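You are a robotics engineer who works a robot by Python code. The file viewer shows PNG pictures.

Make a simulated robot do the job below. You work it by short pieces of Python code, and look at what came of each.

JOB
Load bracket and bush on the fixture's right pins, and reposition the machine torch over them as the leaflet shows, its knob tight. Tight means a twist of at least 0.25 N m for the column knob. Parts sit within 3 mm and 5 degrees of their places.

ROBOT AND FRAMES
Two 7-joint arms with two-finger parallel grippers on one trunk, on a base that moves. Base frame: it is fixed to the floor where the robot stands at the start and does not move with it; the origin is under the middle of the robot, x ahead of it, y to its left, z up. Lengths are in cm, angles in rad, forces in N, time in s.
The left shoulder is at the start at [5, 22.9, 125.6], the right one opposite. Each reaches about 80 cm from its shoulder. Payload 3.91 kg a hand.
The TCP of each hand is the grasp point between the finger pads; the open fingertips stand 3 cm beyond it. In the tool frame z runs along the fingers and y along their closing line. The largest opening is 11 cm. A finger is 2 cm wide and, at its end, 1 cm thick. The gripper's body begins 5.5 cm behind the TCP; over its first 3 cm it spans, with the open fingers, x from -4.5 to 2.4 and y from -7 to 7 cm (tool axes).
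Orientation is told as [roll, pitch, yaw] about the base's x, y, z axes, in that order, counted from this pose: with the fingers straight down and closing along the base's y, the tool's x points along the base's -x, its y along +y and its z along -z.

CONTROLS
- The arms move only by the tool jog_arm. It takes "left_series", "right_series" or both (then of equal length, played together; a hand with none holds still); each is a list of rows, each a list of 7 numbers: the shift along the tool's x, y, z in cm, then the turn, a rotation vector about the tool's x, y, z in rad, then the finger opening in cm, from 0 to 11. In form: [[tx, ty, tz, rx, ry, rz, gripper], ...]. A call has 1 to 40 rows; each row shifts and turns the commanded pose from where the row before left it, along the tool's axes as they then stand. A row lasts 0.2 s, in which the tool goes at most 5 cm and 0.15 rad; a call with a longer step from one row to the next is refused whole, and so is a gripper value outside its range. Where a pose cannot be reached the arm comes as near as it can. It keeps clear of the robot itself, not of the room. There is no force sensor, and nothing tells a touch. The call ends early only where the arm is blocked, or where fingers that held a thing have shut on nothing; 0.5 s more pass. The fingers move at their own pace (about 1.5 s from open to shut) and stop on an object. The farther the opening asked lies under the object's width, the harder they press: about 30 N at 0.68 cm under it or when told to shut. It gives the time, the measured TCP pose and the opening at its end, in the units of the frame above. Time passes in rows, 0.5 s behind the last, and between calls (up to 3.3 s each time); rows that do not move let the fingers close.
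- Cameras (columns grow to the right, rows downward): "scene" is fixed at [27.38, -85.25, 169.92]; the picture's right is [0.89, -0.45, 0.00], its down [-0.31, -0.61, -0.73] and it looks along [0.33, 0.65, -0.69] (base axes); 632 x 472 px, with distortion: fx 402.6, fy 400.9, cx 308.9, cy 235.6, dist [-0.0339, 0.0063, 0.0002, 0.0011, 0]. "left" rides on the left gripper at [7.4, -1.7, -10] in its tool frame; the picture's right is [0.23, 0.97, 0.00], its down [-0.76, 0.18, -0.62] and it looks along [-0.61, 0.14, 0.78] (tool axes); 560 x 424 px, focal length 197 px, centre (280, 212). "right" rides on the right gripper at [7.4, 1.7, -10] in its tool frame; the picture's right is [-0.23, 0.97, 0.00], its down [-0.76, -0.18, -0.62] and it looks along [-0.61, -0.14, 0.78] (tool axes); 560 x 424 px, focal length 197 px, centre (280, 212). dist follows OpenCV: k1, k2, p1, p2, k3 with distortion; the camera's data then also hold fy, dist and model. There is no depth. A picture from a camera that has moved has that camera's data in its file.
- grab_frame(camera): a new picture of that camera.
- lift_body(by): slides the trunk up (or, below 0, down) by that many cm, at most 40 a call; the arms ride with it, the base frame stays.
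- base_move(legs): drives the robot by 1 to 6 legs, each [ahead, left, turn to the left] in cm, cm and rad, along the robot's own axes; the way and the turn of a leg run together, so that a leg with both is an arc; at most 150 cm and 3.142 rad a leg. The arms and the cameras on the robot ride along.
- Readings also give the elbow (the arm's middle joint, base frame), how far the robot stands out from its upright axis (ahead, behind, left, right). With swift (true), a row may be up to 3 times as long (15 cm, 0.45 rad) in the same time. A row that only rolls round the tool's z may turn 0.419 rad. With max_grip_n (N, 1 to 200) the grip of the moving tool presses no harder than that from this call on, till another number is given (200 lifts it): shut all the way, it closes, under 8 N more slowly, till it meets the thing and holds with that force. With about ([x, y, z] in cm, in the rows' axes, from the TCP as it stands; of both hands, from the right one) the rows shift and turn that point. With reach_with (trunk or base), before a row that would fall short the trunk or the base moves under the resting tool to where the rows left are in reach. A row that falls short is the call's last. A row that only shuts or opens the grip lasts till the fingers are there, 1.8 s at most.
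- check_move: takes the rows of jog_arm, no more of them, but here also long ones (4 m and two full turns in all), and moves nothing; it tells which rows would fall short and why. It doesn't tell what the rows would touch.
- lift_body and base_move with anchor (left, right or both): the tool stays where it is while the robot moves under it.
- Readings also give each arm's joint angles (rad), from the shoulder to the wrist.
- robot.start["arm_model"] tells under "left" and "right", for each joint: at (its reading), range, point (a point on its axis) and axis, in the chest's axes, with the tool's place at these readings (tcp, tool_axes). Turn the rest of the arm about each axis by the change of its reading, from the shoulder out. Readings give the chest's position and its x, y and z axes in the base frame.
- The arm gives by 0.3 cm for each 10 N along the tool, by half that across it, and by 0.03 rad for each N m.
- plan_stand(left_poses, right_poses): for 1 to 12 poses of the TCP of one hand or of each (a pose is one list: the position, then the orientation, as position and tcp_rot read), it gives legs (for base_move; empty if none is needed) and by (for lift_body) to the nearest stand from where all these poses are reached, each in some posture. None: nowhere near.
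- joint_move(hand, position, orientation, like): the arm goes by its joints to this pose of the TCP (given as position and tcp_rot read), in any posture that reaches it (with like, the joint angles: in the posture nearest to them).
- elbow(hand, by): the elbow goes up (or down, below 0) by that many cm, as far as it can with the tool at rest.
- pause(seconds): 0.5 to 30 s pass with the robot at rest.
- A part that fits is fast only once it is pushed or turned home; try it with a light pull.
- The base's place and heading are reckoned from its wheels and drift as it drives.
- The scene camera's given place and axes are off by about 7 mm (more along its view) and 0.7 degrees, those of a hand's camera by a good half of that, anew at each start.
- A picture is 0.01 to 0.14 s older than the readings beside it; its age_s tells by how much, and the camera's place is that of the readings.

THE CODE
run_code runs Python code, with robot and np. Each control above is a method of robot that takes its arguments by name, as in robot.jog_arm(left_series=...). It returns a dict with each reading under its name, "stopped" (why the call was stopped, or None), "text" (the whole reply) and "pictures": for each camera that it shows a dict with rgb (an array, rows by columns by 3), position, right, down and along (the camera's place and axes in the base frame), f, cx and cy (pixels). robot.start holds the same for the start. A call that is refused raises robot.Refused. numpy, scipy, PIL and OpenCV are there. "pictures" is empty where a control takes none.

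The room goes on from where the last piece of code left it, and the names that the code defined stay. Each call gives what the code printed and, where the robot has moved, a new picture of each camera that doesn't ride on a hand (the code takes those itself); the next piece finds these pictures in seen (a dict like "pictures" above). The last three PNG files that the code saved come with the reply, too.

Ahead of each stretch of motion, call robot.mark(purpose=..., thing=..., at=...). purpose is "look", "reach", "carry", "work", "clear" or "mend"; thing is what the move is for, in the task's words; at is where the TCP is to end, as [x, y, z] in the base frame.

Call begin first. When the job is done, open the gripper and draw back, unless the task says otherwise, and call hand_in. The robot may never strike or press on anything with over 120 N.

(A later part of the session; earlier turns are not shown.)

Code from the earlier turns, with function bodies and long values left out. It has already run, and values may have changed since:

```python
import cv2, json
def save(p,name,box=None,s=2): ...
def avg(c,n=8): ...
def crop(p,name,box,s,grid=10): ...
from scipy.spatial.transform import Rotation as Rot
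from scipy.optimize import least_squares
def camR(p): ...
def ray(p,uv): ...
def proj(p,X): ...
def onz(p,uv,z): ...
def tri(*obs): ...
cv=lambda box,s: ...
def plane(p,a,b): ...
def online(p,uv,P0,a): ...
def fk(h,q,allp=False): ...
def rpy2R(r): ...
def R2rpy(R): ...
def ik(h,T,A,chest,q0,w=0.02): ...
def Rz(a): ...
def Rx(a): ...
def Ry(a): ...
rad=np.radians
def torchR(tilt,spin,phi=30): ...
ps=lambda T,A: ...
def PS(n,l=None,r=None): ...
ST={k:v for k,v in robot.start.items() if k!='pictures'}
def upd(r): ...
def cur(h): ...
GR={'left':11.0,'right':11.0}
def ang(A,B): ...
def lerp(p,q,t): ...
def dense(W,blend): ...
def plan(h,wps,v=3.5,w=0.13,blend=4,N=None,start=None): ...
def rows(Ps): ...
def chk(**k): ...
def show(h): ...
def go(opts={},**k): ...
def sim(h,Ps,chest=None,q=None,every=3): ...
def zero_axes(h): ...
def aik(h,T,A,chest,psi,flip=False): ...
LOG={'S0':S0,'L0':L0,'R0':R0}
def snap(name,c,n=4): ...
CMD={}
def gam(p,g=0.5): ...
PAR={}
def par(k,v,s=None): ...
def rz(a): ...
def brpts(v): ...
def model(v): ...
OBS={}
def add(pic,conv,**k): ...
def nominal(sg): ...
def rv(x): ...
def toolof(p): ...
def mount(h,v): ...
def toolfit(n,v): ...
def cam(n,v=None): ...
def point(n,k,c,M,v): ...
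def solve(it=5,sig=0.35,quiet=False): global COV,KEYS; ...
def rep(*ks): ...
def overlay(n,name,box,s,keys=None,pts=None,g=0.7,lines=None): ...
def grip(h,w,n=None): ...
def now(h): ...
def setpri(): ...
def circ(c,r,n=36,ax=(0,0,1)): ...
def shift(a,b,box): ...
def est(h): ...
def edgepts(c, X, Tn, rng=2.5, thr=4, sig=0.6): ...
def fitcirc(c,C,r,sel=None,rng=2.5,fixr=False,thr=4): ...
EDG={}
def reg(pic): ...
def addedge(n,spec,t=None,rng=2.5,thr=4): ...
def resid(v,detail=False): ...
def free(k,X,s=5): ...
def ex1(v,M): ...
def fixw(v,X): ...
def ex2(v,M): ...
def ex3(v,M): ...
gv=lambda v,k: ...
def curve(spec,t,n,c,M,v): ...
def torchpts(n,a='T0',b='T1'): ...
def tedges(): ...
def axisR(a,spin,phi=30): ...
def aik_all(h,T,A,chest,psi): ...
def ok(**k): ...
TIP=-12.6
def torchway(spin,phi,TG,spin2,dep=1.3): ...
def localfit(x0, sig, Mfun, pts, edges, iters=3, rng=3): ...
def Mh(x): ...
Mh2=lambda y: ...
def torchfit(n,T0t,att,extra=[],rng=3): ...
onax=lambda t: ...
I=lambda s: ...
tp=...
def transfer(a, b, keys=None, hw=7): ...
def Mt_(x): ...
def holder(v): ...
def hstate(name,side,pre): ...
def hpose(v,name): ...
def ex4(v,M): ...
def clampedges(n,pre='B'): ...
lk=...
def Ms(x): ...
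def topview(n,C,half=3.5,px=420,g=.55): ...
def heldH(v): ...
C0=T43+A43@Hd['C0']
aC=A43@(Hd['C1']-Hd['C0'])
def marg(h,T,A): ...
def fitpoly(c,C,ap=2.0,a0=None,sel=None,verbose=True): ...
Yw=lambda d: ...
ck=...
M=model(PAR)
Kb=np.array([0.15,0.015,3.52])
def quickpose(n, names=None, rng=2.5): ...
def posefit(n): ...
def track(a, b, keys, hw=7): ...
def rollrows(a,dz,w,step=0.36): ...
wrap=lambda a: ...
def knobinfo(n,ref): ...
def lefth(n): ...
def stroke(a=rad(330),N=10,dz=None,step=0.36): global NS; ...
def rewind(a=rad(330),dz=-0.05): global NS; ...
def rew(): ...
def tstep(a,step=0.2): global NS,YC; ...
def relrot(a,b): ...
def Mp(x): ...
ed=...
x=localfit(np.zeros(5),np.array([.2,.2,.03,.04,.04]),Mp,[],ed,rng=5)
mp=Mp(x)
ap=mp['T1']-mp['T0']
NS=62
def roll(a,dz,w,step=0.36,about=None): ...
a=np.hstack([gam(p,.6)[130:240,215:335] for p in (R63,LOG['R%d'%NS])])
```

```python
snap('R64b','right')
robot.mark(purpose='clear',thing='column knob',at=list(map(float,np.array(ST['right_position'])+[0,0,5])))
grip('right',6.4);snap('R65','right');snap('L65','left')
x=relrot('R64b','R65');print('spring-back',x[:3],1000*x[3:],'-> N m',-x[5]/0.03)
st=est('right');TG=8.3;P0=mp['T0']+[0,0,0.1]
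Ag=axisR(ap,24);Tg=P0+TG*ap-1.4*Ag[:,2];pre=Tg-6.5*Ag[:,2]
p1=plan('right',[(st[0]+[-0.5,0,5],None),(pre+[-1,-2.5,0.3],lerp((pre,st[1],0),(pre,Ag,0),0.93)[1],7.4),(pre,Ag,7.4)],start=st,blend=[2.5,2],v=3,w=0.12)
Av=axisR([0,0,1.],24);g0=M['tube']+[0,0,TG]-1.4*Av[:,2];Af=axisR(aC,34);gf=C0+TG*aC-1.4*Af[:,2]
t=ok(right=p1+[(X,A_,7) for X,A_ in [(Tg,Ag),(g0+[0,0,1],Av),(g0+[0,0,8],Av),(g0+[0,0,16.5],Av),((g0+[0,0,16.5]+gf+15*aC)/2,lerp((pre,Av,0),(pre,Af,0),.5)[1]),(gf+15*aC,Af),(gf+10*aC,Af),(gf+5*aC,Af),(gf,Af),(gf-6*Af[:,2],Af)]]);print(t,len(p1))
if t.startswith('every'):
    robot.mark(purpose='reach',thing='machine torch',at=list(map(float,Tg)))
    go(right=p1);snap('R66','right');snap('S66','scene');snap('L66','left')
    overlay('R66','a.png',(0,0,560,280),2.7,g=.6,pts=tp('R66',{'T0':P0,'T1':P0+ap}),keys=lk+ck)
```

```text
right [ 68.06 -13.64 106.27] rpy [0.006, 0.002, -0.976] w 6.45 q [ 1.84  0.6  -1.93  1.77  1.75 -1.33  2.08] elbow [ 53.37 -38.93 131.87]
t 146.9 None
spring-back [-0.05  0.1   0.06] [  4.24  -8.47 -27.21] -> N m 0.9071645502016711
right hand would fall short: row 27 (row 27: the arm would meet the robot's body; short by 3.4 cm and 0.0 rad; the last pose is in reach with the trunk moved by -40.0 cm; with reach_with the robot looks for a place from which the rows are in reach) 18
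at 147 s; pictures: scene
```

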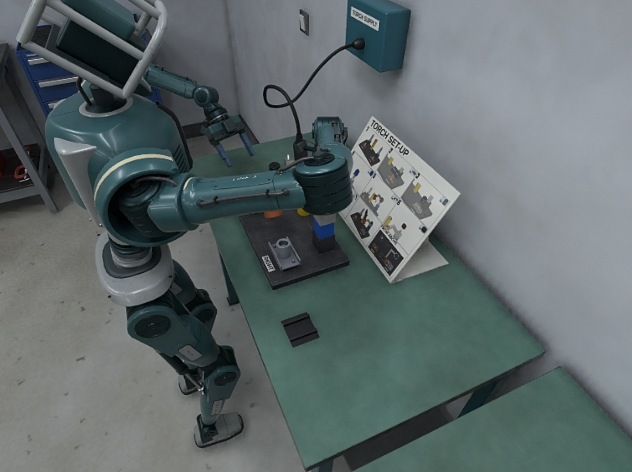

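```python
SP=46
Ag=axisR(ap,SP);Tg=P0+TG*ap-1.4*Ag[:,2];pre=Tg-6.5*Ag[:,2]
p1=plan('right',[(st[0]+[-0.3,0,4.5],None),(pre,Ag,7.4)],start=st,blend=[2],v=3,w=0.12)
Av=axisR([0,0,1.],SP);g0=M['tube']+[0,0,TG]-1.4*Av[:,2];Af=axisR(aC,SP+10);gf=C0+TG*aC-1.4*Af[:,2]
t=ok(right=p1+[(X,A_,7) for X,A_ in [(Tg,Ag),(g0+[0,0,1],Av),(g0+[0,0,8],Av),(g0+[0,0,16.5],Av),((g0+[0,0,16.5]+gf+15*aC)/2,lerp((pre,Av,0),(pre,Af,0),.5)[1]),(gf+15*aC,Af),(gf+10*aC,Af),(gf+5*aC,Af),(gf-aC,Af),(gf-6.5*Af[:,2],Af)]]);print(t,len(p1),pre)
if t.startswith('every'):
    robot.mark(purpose='reach',thing='machine torch',at=list(map(float,Tg)))
    go(right=p1);snap('R66','right');snap('S66','scene');snap('L66','left')
    overlay('R66','a.png',(0,0,560,280),2.7,g=.6,pts=tp('R66',{'T0':P0,'T1':P0+ap}),keys=lk+ck)
```

```text
right hand would fall short: row 30 (row 30: joint 4 at its end (1 is at the shoulder); short by 1.3 cm and 0.0 rad; the last pose is in reach with the trunk moved by -5.0 cm; with reach_with the robot looks for a place from which the rows are in reach) 21 [ 64.11  -0.88 113.74]
at 147 s; pictures: scene
```

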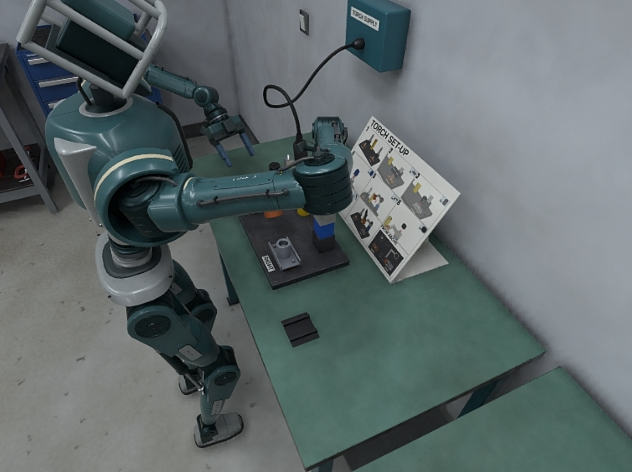

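```python
Ar=axisR(aC,80);gr=C0+(TG+1.5)*aC-8*Ar[:,2]
t=ok(right=p1+[(X,A_,7) for X,A_ in [(Tg,Ag),(g0+[0,0,1],Av),(g0+[0,0,8],Av),(g0+[0,0,16.5],Av),((g0+[0,0,16.5]+gf+15*aC)/2,lerp((pre,Av,0),(pre,Af,0),.5)[1]),(gf+15*aC,Af),(gf+10*aC,Af),(gf+5*aC,Af),(gf-aC,Af),(gr,Ar)]]);print(t,len(p1),pre)
if t.startswith('every'):
    robot.mark(purpose='reach',thing='machine torch',at=list(map(float,Tg)))
    go(right=p1);snap('R66','right');snap('S66','scene');snap('L66','left')
    overlay('R66','a.png',(0,0,560,280),2.7,g=.6,pts=tp('R66',{'T0':P0,'T1':P0+ap}),keys=lk+ck)
```

```text
every row is in reach 21 [ 64.11  -0.88 113.74]
right [ 64.11  -0.89 113.69] rpy [-0.151, -1.037, 0.881] w 7.34 q [ 1.95  0.62 -2.04  2.37  0.43 -0.86  1.56] elbow [ 51.99 -39.22 134.36]
   err [-0.   -0.01 -0.05] rot mrad [-3.24  3.28  3.52]
t 151.5 stopped None chest [22.58, 0.25, 125.54]
at 151 s; pictures: scene, a.png
```

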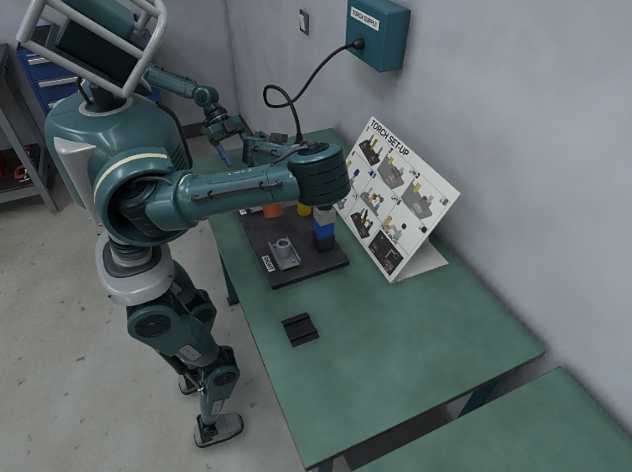

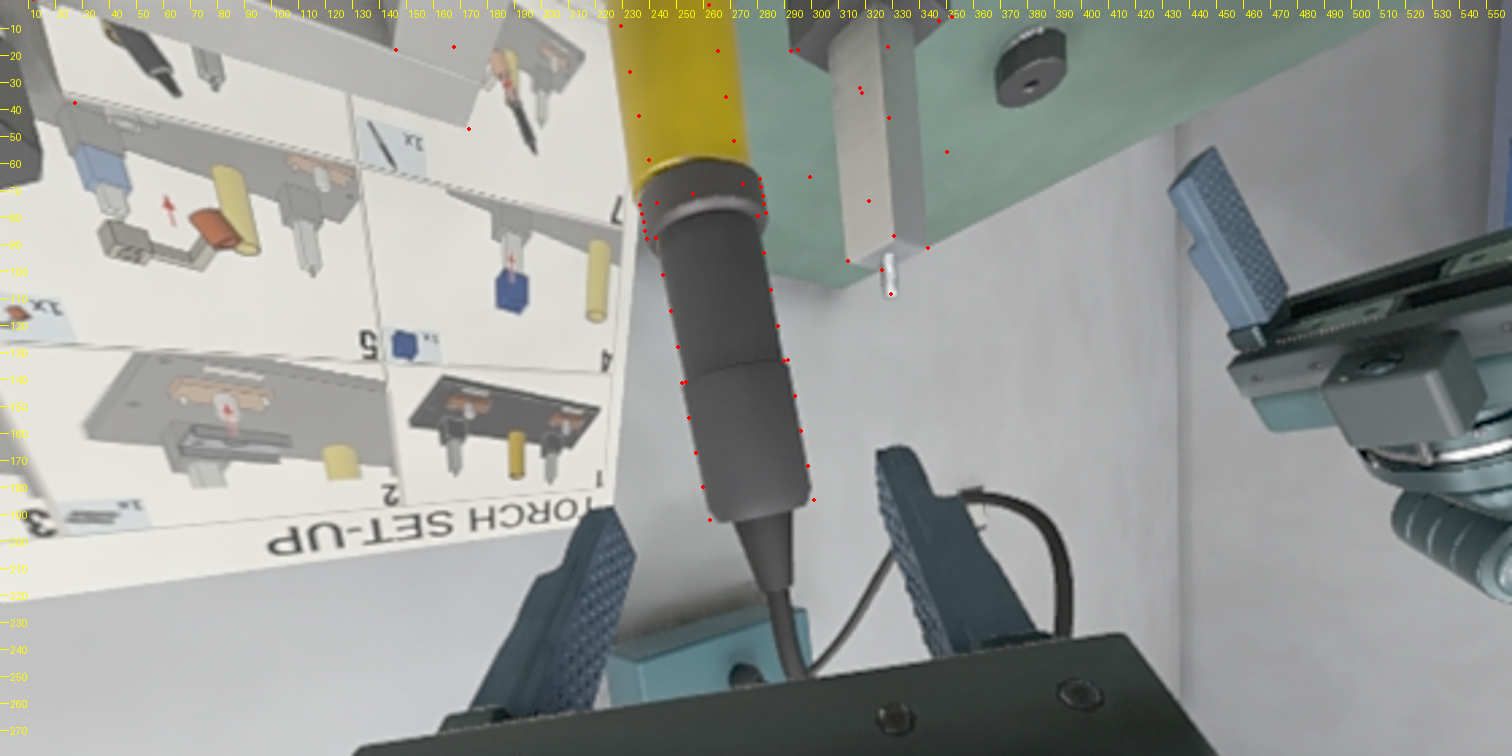

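```python
add('R66',cv((0,0),2.7),studL=(891,294),LctNR=(893,239),LctNL=(928,247),LctFR=(846,262),LbtFR=(791,53),knobL=(1031,86))
T,A,e=posefit('R66');print(e)
p1=plan('right',[(Tg-3*Ag[:,2],Ag,7.2),(Tg,Ag,6.8)],start=(T,A),blend=2,v=1.8);t=ok(right=p1);print(t)
if t.startswith('every'):
    go(right=p1);snap('R67','right');snap('L67','left')
    overlay('R67','a.png',(100,0,460,270),4.2,g=.6,pts=tp('R67',{'T0':P0,'T1':P0+ap}),keys=lk+ck)
    overlay('L67','b.png',(180,130,340,270),7,g=.6,pts=tp('L67',{'T0':P0,'T1':P0+ap}),keys=ck)
```

```text
0.27
every row is in reach
right [ 68.55   2.68 110.42] rpy [-0.144, -1.047, 0.874] w 6.78 q [ 1.81  0.48 -2.02  2.14  0.35 -0.81  1.55] elbow [ 55.34 -35.59 131.66]
   err [ 0.14 -0.08 -0.07] rot mrad [ 6.71 -0.41  2.57]
t 153.2 stopped None chest [22.58, 0.26, 125.54]
at 153 s; pictures: scene, a.png, b.png
```

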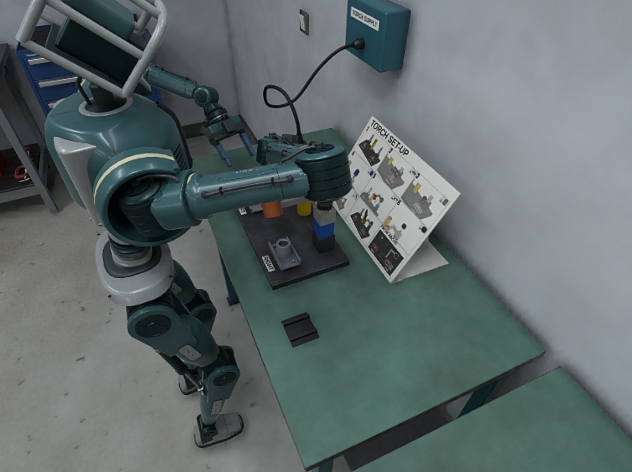

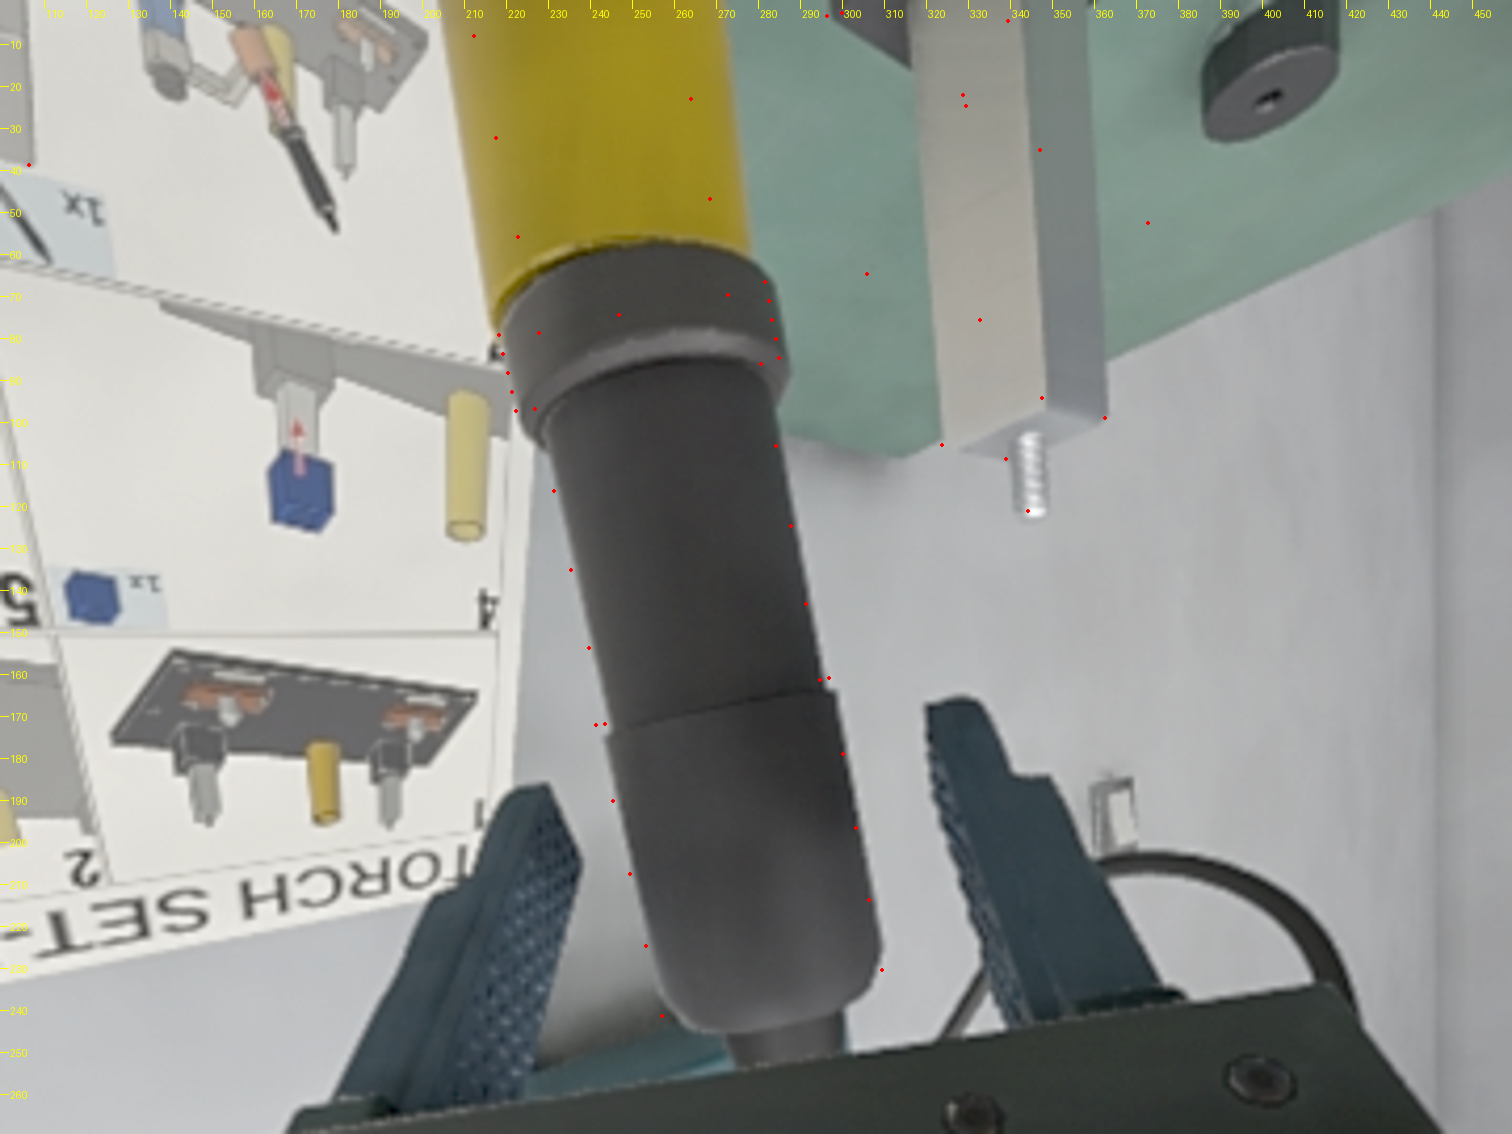

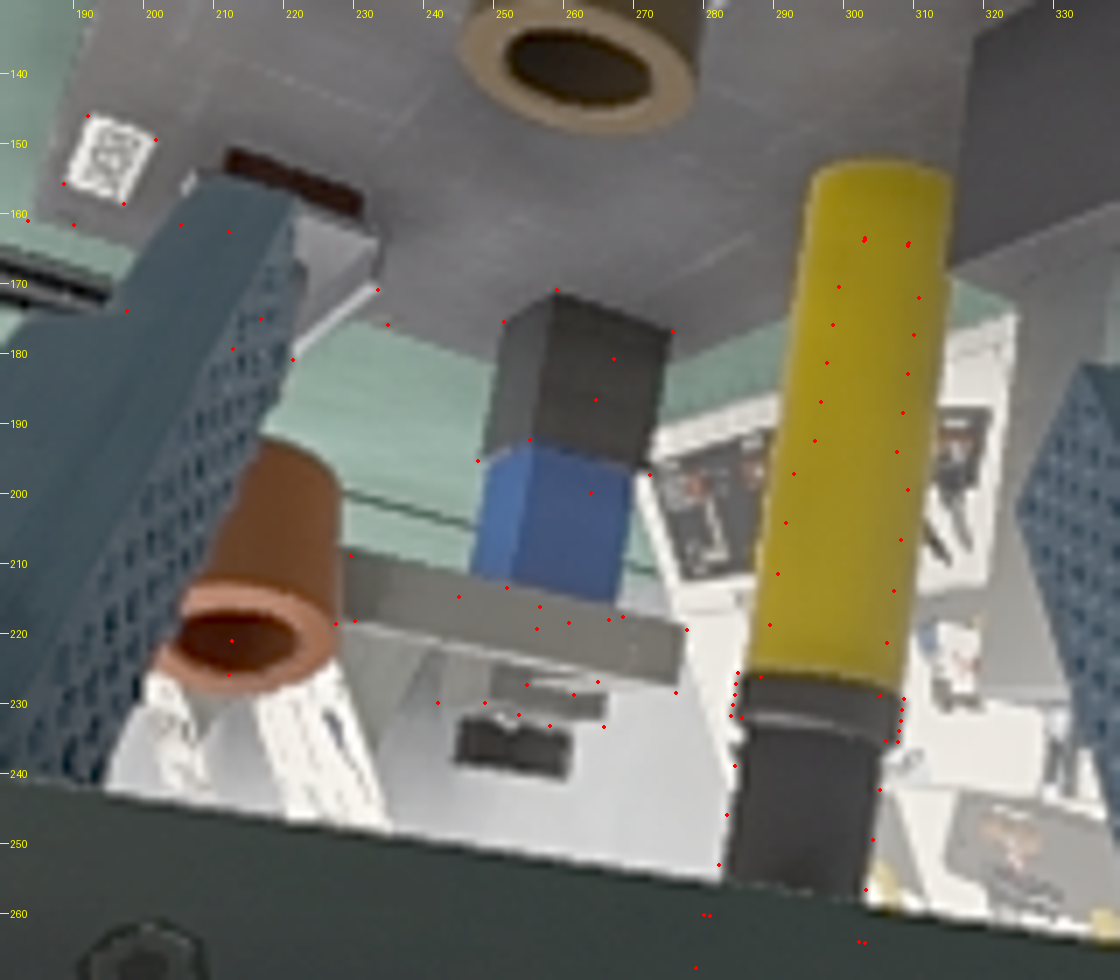

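```python
add('R67',cv((100,0),4.2),studL=(1032,512),LctNR=(1046,403),LctNL=(1108,420),LctFR=(943,448),knobL=(1269,96))
T67,A67,e=posefit('R67');print(e,T67-Tg)
grip('right',0,200);snap('R68','right');snap('L68','left')
track('R67','R68',list(OBS['R67']));T68,A68,e=posefit('R68');print(e,T68-T67)
for n in['L65','L67','L68']:
    track('L45',n,[k for k in OBS['L45'] if k!='studR']);addedge(n,('s','tubeb','tube','rt',1),np.linspace(3,12,5),rng=2);addedge(n,('s','tubeb','tube','rt',-1),np.linspace(3,12,5),rng=2);print(n,posefit(n)[2],len(OBS[n]))
def tfit(pics,P0,a0,sig=(.3,.3,.2,.03,.03)):
    def Mq(x):
        p=P0+x[:3];a=a0+[x[3],x[4],0];return {'T0':p,'T1':p+a/np.linalg.norm(a)}
    ed=[]
    for n,L in pics.items():
        for r,t0,t1 in L:
            if r=='step':ed.append((n,('a','T0','T1',6.0,'r_g'),np.linspace(-1,1,5)))
            elif r=='col':ed.append((n,('a','T0','T1',0,2.1),np.linspace(-1,1,5)))
            else:ed+=[(n,('s','T0','T1',r,sd),np.linspace(t0,t1,5)) for sd in(-1,1)]
    x=localfit(np.zeros(5),np.array(sig),Mq,[],ed,rng=3.5);m=Mq(x);return m['T0'],m['T1']-m['T0']
Pa,aa=tfit({'R67':[('r_g',2,5.5),('r_h',6.6,10),('step',0,0)],'R66':[('r_g',2,5.5),('r_h',6.6,10),('step',0,0)],'R36':[('r_g',2,5.5),('r_h',6.6,10),('step',0,0)],'L67':[('r_g',2,4.5)]},P0,ap)
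print(Pa,aa,A67.T@(Pa-T67),np.round(A67.T@aa,4).tolist())
Pb,ab=tfit({'R68':[('r_g',2,5.5),('step',0,0)],'L68':[('r_g',2,4.5)]},Pa,aa,(.08,.08,.08,.008,.008))
Q0=A68.T@(Pb-T68);qa=A68.T@ab;print(Pb,ab,Q0,np.round(qa,4).tolist(),Q0+TG*qa)
hstate('HD',-1,'D');M=model(PAR);dk=['D'+k for k in holder(PAR)]
overlay('R65','a.png',(0,0,560,280),2.7,g=.65,keys=dk+[k for k in ck if k[0]!='C'])
```

```text
0.25 [ 0.15  0.03 -0.11]
right [ 68.54   2.69 110.47] rpy [-0.149, -1.046, 0.876] w 3.93 q [ 1.83  0.47 -2.04  2.14  0.35 -0.81  1.58] elbow [ 55.13 -35.37 131.75]
t 154.7 None
0.3 [-0.02  0.01  0.06]
L65 0.26 10
L67 0.28 10
L68 0.28 10
fit [-0.0151, 0.0282, 0.1811, -0.0002, -0.0007] sd [0.0142, 0.0117, 0.0128, 0.0022, 0.0018] med 0.12 max 0.63 80
[ 69.75   3.1  101.7 ] [-0.05  0.06  1.  ] [7.01 0.06 5.26] [-0.8683, 0.0029, -0.496]
fit [0.0276, 0.0009, -0.0383, 0.0045, 0.0007] sd [0.0277, 0.0236, 0.0215, 0.0068, 0.0057] med 0.23 max 1.17 28
[ 69.78   3.1  101.66] [-0.05  0.06  1.  ] [7.08 0.04 5.33] [-0.87, -0.0009, -0.493] [-0.14  0.03  1.24]
at 155 s; pictures: scene, a.png
```

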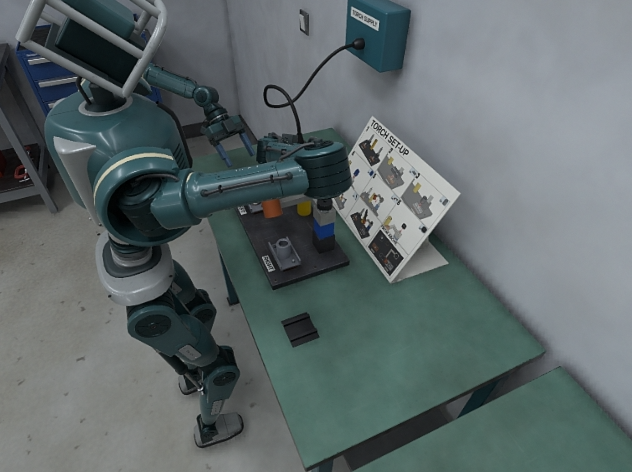

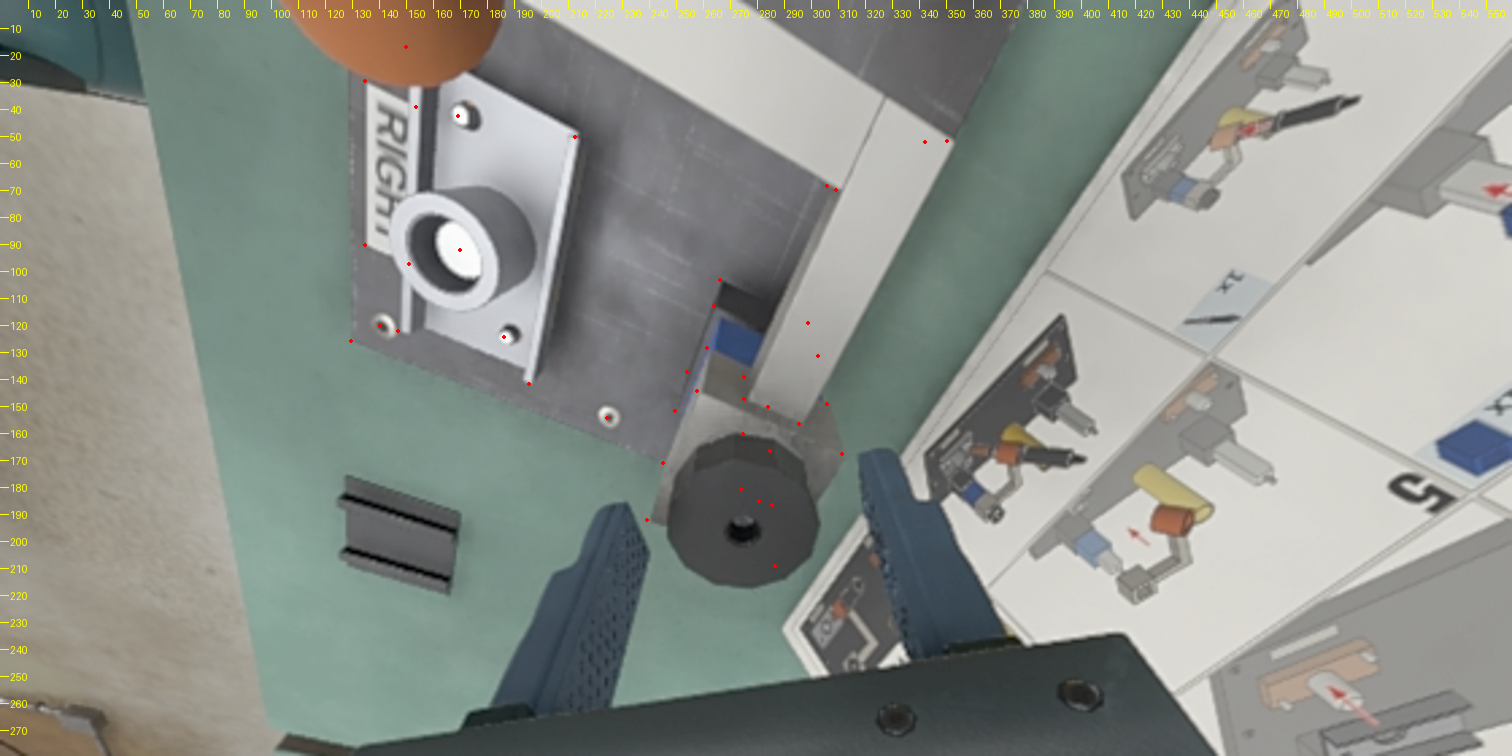

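```python
import inspect
print(T68,A68,Q0,qa,TIP,TG,SP,C0,aC,M['tube'],GR)
print(est('right'))
```

```text
[ 68.54   2.8  110.44] [[-0.32 -0.68  0.66]
 [-0.38  0.73  0.56]
 [-0.87 -0.07 -0.49]] [7.08 0.04 5.33] [-0.87 -0.   -0.49] -12.6 8.3 46 [ 56.4   -3.39 102.83] [0.02 0.5  0.86] [ 69.92   2.89 101.42] {'left': np.float64(8.0), 'right': 0}
(array([ 68.53,   2.78, 110.49]), array([[-0.32, -0.68,  0.66],
       [-0.39,  0.73,  0.56],
       [-0.86, -0.08, -0.5 ]]))
at 155 s; pictures: none, as the robot has not moved
```

```python
np.set_printoptions(precision=3,suppress=True)
snap('R69','right');snap('L69','left');snap('S69','scene')
overlay('R69','a.png',(0,0,560,424),2);overlay('L69','b.png',(0,0,560,424),2);overlay('S69','c.png',(0,0,632,472),2)
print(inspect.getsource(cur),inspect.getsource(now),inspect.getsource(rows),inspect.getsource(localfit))
print(CMD['right'],T68,A68,ab,Pb, A68@qa, T68+A68@Q0)
```

```text
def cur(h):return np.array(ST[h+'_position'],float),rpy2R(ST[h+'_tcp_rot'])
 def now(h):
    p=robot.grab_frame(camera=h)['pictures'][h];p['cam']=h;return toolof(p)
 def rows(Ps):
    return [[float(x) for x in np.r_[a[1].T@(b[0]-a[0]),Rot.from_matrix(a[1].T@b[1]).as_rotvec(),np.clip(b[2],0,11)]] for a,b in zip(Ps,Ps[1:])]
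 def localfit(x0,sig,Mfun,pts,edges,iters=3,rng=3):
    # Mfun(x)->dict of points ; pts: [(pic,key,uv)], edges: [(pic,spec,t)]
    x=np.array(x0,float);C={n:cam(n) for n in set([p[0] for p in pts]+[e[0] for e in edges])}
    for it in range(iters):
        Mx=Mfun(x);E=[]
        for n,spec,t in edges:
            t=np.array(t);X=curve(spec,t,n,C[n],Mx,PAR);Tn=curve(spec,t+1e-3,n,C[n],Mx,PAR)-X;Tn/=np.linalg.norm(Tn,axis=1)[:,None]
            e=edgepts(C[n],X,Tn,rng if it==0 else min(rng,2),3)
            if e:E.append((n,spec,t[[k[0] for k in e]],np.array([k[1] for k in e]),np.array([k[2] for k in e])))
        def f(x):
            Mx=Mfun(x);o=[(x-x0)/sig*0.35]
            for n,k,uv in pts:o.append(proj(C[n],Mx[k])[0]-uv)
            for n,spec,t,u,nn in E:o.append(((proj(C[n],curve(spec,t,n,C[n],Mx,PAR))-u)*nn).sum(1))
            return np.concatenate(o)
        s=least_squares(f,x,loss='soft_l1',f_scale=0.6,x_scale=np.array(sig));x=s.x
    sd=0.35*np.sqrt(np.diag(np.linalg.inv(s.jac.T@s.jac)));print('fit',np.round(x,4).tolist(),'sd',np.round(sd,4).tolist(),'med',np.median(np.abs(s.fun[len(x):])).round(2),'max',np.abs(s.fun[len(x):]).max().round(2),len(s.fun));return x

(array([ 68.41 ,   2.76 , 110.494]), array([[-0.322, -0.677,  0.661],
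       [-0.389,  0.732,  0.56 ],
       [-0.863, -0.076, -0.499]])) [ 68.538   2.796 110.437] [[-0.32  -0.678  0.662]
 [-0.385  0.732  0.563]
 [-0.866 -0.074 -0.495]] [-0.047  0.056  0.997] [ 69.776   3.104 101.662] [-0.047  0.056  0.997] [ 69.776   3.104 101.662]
at 155 s; pictures: a.png, b.png, c.png
```

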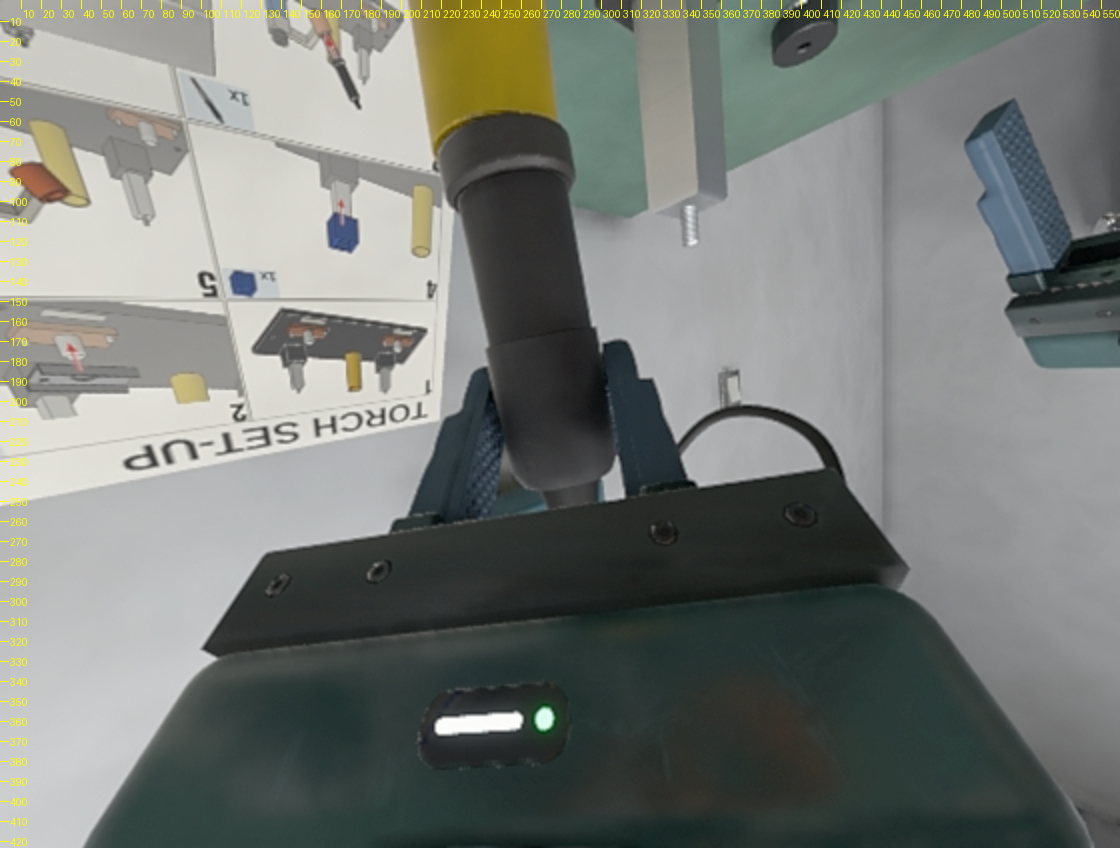

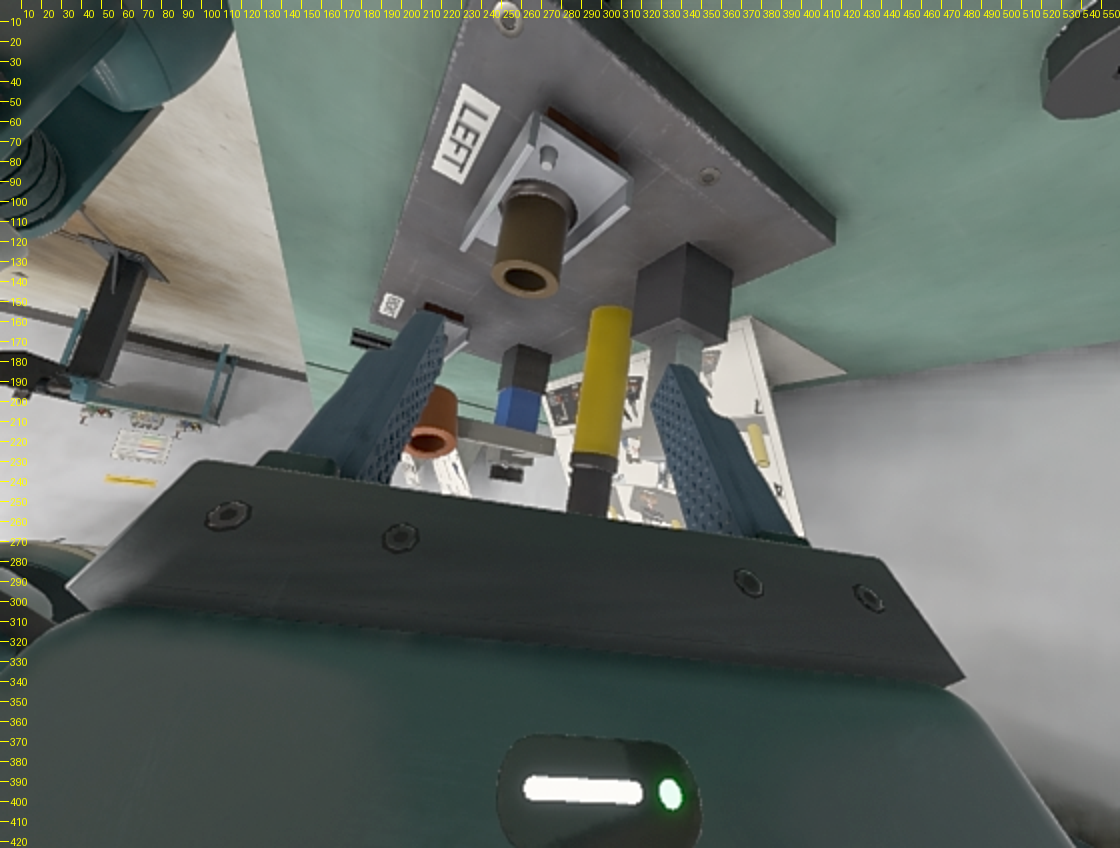

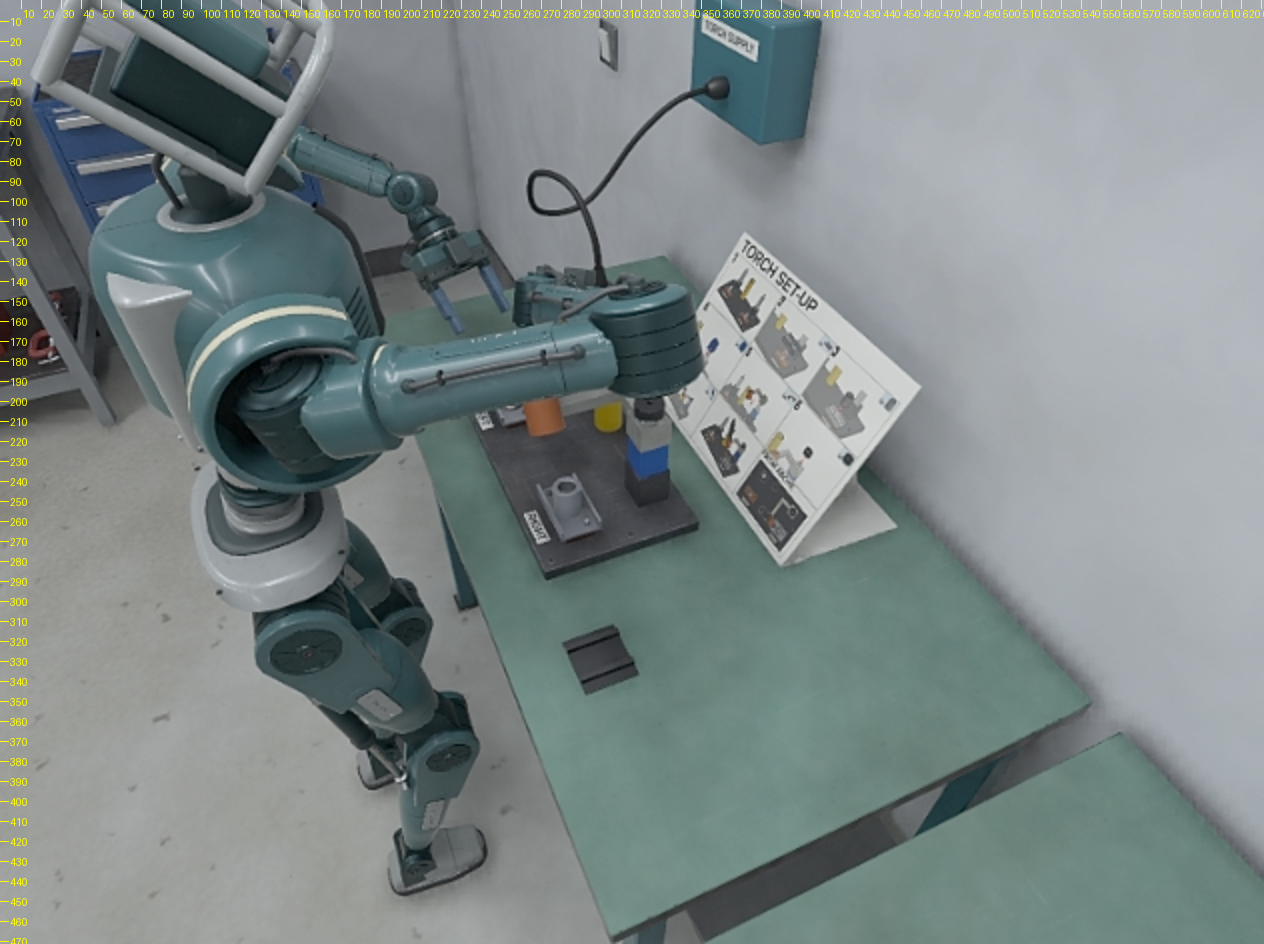

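```python
aC=aC/np.linalg.norm(aC);qa=qa/np.linalg.norm(qa);Z=np.array([0,0,1.])
def tpose(P,a,spin):
    A=axisR(a,spin);A=Rot.align_vectors([a],[A@qa])[0].as_matrix()@A
    return P-A@Q0,A
tb=np.array(M['tube'])
w1=tpose(tb+3.0*Z,Z,46);w2=tpose(tb+17.5*Z,Z,46)
wh=tpose(C0+15.0*aC+0.3*Z,aC,56)
am=(Z+aC);am/=np.linalg.norm(am)
tipm=0.5*((tb+4.9*Z)+(C0+2.4*aC))+1.5*Z
wm=tpose(tipm+12.6*am,am,51)
Pl=plan('right',[w1,w2,wm,wh],v=2.2,w=0.1,blend=2,start=CMD['right'])
print(len(Pl),ok(right=Pl))
for p in Pl:print(p[0],p[0]+p[1]@(Q0+TIP*qa),p[1]@qa)
print(wh[1],cur('left'))
```

```text
18 every row is in reach
[ 68.41    2.76  110.494] [70.193  2.253 89.152] [-0.045  0.061  0.997]
[ 68.599   2.574 111.242] [70.118  2.428 89.873] [-0.033  0.044  0.998]
[ 68.932   2.247 112.756] [69.983  2.739 91.365] [-0.011  0.015  1.   ]
[ 69.092   2.09  114.803] [69.919  2.887 93.411] [-0.  0.  1.]
[ 69.095   2.086 116.865] [69.917  2.891 95.473] [-0. -0.  1.]
[ 69.095   2.086 118.927] [69.917  2.891 97.535] [-0. -0.  1.]
[ 69.095   2.086 120.989] [69.917  2.891 99.598] [-0. -0.  1.]
[ 69.095   2.086 123.052] [ 69.917   2.891 101.66 ] [-0. -0.  1.]
[ 69.095   2.086 125.114] [ 69.917   2.891 103.722] [-0. -0.  1.]
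[ 68.746   2.249 127.097] [ 69.538   2.751 105.695] [0.001 0.014 1.   ]
[ 67.062   3.035 127.803] [ 67.731   2.078 106.412] [0.006 0.083 0.997]
[ 65.195   3.906 127.886] [ 65.766   1.333 106.626] [0.01  0.159 0.987]
[ 63.327   4.769 127.859] [ 63.828   0.593 106.853] [0.012 0.235 0.972]
[ 61.52    5.562 127.285] [ 61.93   -0.139 106.639] [0.015 0.306 0.952]
[ 59.844   6.264 126.311] [ 60.151  -0.826 106.097] [0.019 0.37  0.929]
[ 58.177   6.961 125.317] [ 58.413  -1.479 105.629] [0.021 0.433 0.901]
[ 56.894   7.497 124.553] [ 57.099  -1.957 105.33 ] [0.022 0.48  0.877]
[ 56.253   7.765 124.171] [ 56.45   -2.187 105.201] [0.022 0.503 0.864]
[[-0.314 -0.8    0.512]
 [-0.776  0.527  0.348]
 [-0.548 -0.287 -0.786]] (array([ 56.36,  22.03, 103.02]), array([[-0.233,  0.95 ,  0.206],
       [ 0.709,  0.311, -0.633],
       [-0.665, -0.001, -0.747]]))
at 155 s; pictures: scene
```

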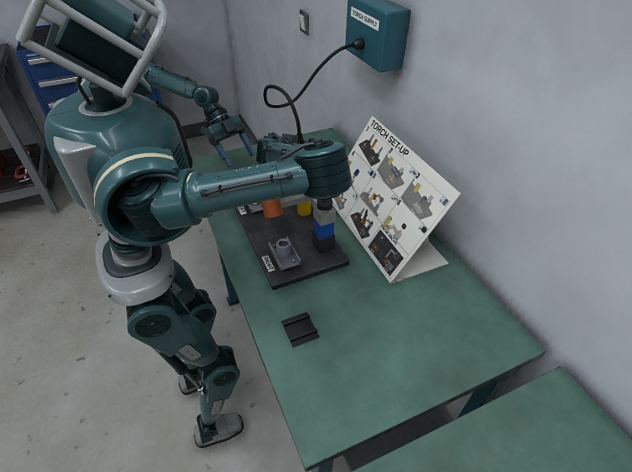

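```python
robot.mark(purpose='carry',thing='machine torch',at=[float(x) for x in tpose(C0,aC,56)[0]])
r=go(right=Pl)
snap('R70','right');snap('L70','left');snap('S70','scene')
T70,A70=est('right');Mt={'T0':T70+A70@Q0,'T1':T70+A70@(Q0+qa)}
print(T70,Mt,T70+A70@(Q0+TIP*qa),A70@qa)
def ring(c,a,r,n=24):
    u=np.cross(a,[1,0,0]);u/=np.linalg.norm(u);v=np.cross(a,u);t=np.arange(n)*2*np.pi/n
    return c+r*(np.cos(t)[:,None]*u+np.sin(t)[:,None]*v)
for n,f,b,s in [('R70','a.png',(0,0,560,424),2),('L70','b.png',(130,130,370,310),5),('S70','c.png',(140,20,440,300),4)]:
    overlay(n,f,b,s,pts=np.vstack([tp(n,Mt),ring(C0,aC,1.55)]))
```

```text
right [ 56.42   7.86 124.01] rpy [-0.347, -0.582, 1.183] w 3.93 q [ 2.573  0.168 -1.887  2.112  1.712 -0.819  0.915] elbow [ 44.68 -26.3  151.59]
   err [ 0.167  0.095 -0.161] rot mrad [ 3.437  1.975 -0.959]
t 158.6 stopped None chest [22.63, 0.27, 125.56]
[ 56.395   7.805 124.031] {'T0': array([ 56.845,   4.211, 115.938]), 'T1': array([ 56.869,   4.712, 116.803])} [ 56.539  -2.094 105.033] [0.024 0.5   0.865]
at 159 s; pictures: scene, a.png, b.png, c.png
```

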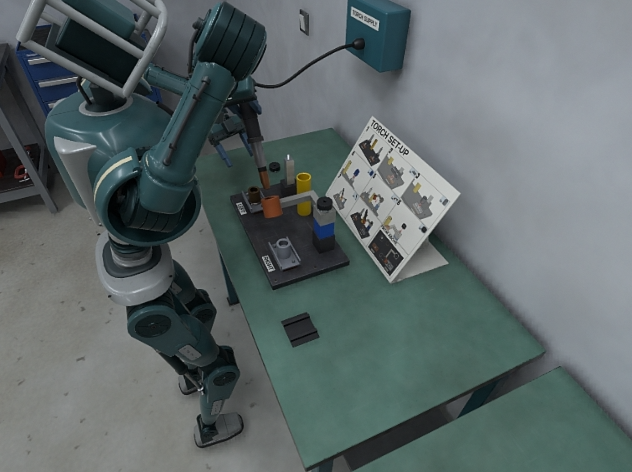

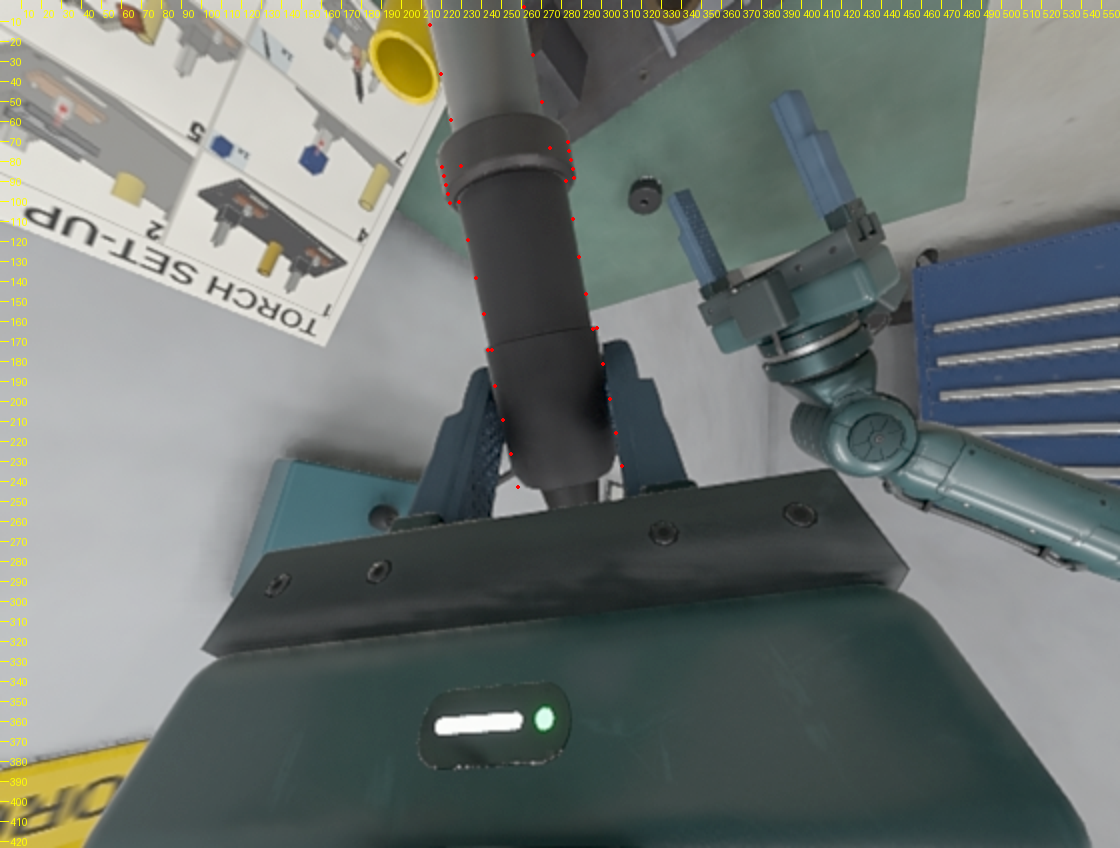

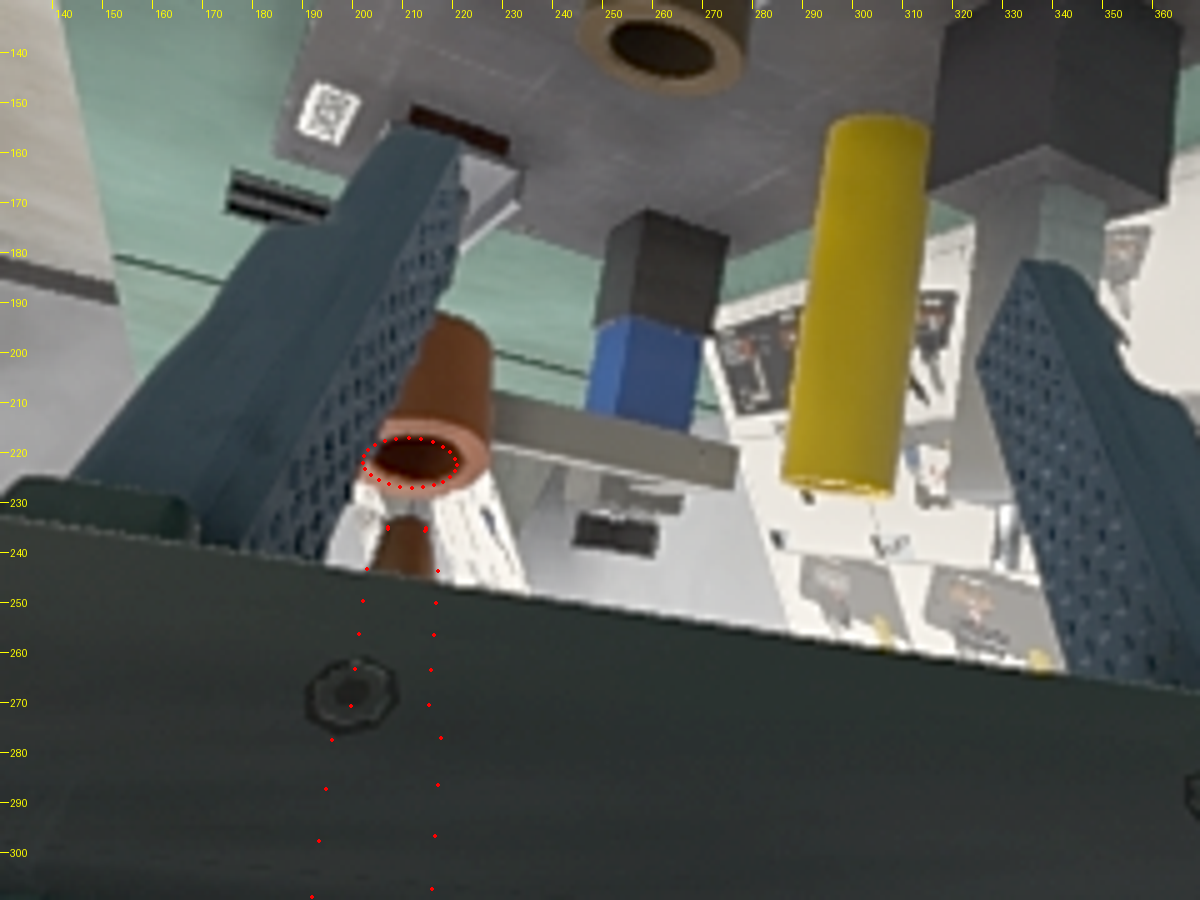

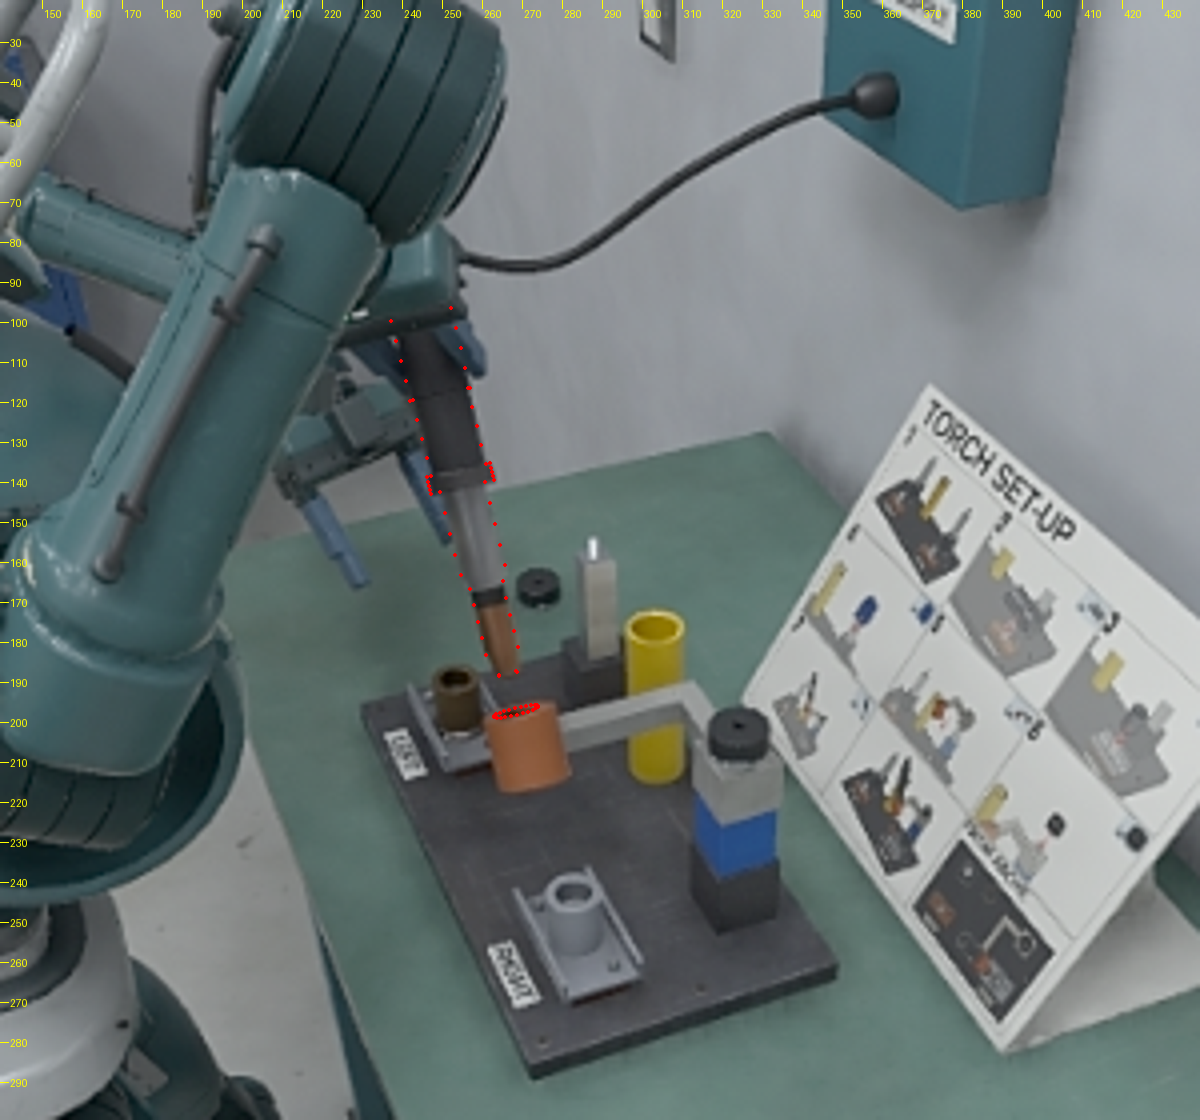

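```python
print({k:round(v,3) for k,v in PAR.items() if k.startswith('r_') or k.startswith('c')})
print(M['DC0'],M['DC1'])
for n in EDG:
    s=[k for k in EDG[n] if any(isinstance(x,str) and x.endswith('C0') for x in k)]
    if s:print(n,s)
Pt,at=tfit({'S70':[('r_g',1.5,5.5),(1.5,-5.2,-1),('r_n',-10.5,-7.5),('col',0,0)],'R70':[('r_g',2,5.5),(1.5,-4.5,-1.5),('step',0,0),('col',0,0)]},Mt['T0'],A70@qa)
print(Pt,at,Pt+TIP*at)
M2={'T0':Pt,'T1':Pt+at}
overlay('S70','a.png',(235,160,305,230),14,pts=np.vstack([tp('S70',M2),ring(C0,aC,2.4),ring(C0-5*aC,aC,2.4)]))
overlay('L70','b.png',(185,185,255,255),14,pts=np.vstack([tp('L70',M2),ring(C0,aC,1.55),ring(C0,aC,2.4),ring(C0-5*aC,aC,2.4)]))
```

```text
{'r_cl': 2.456, 'r_col': 2.1, 'r_g': 1.809, 'r_h': 1.956, 'r_n': 1.094, 'r_b': 1.4, 'ccx': -11.974, 'ccy': 9.501, 'ccz': 0.324, 'cca': 0.527, 'r_ci': 1.55}
[ 56.552  -3.338 102.839] [ 56.58   -2.836 103.703]
L28 [('s', 'BC0', 'BC1', 'r_cl', -1), ('s', 'BC0', 'BC1', 'r_cl', 1), ('a', 'BC0', 'BC1', -0.05, 'r_cl')]
L29 [('s', 'BC0', 'BC1', 'r_cl', 1), ('a', 'BC0', 'BC1', -0.05, 'r_cl')]
L41 [('s', 'H:C0', 'H:C1', 'r_cl', 1), ('a', 'H:C0', 'H:C1', -0.05, 'r_cl')]
R47 [('a', 'CC0', 'CC1', -0.05, 'r_cl'), ('s', 'CC0', 'CC1', 'r_cl', -1), ('s', 'CC0', 'CC1', 'r_cl', 1), ('a', 'CC0', 'CC1', 't_cl', 'r_cl')]
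fit [-0.0659, -0.1369, -0.0126, 0.0088, 0.012] sd [0.019, 0.0127, 0.0285, 0.0041, 0.0058] med 0.23 max 1.16 65
[ 56.779   4.074 115.925] [0.033 0.509 0.86 ] [ 56.364  -2.342 105.089]
at 159 s; pictures: a.png, b.png
```

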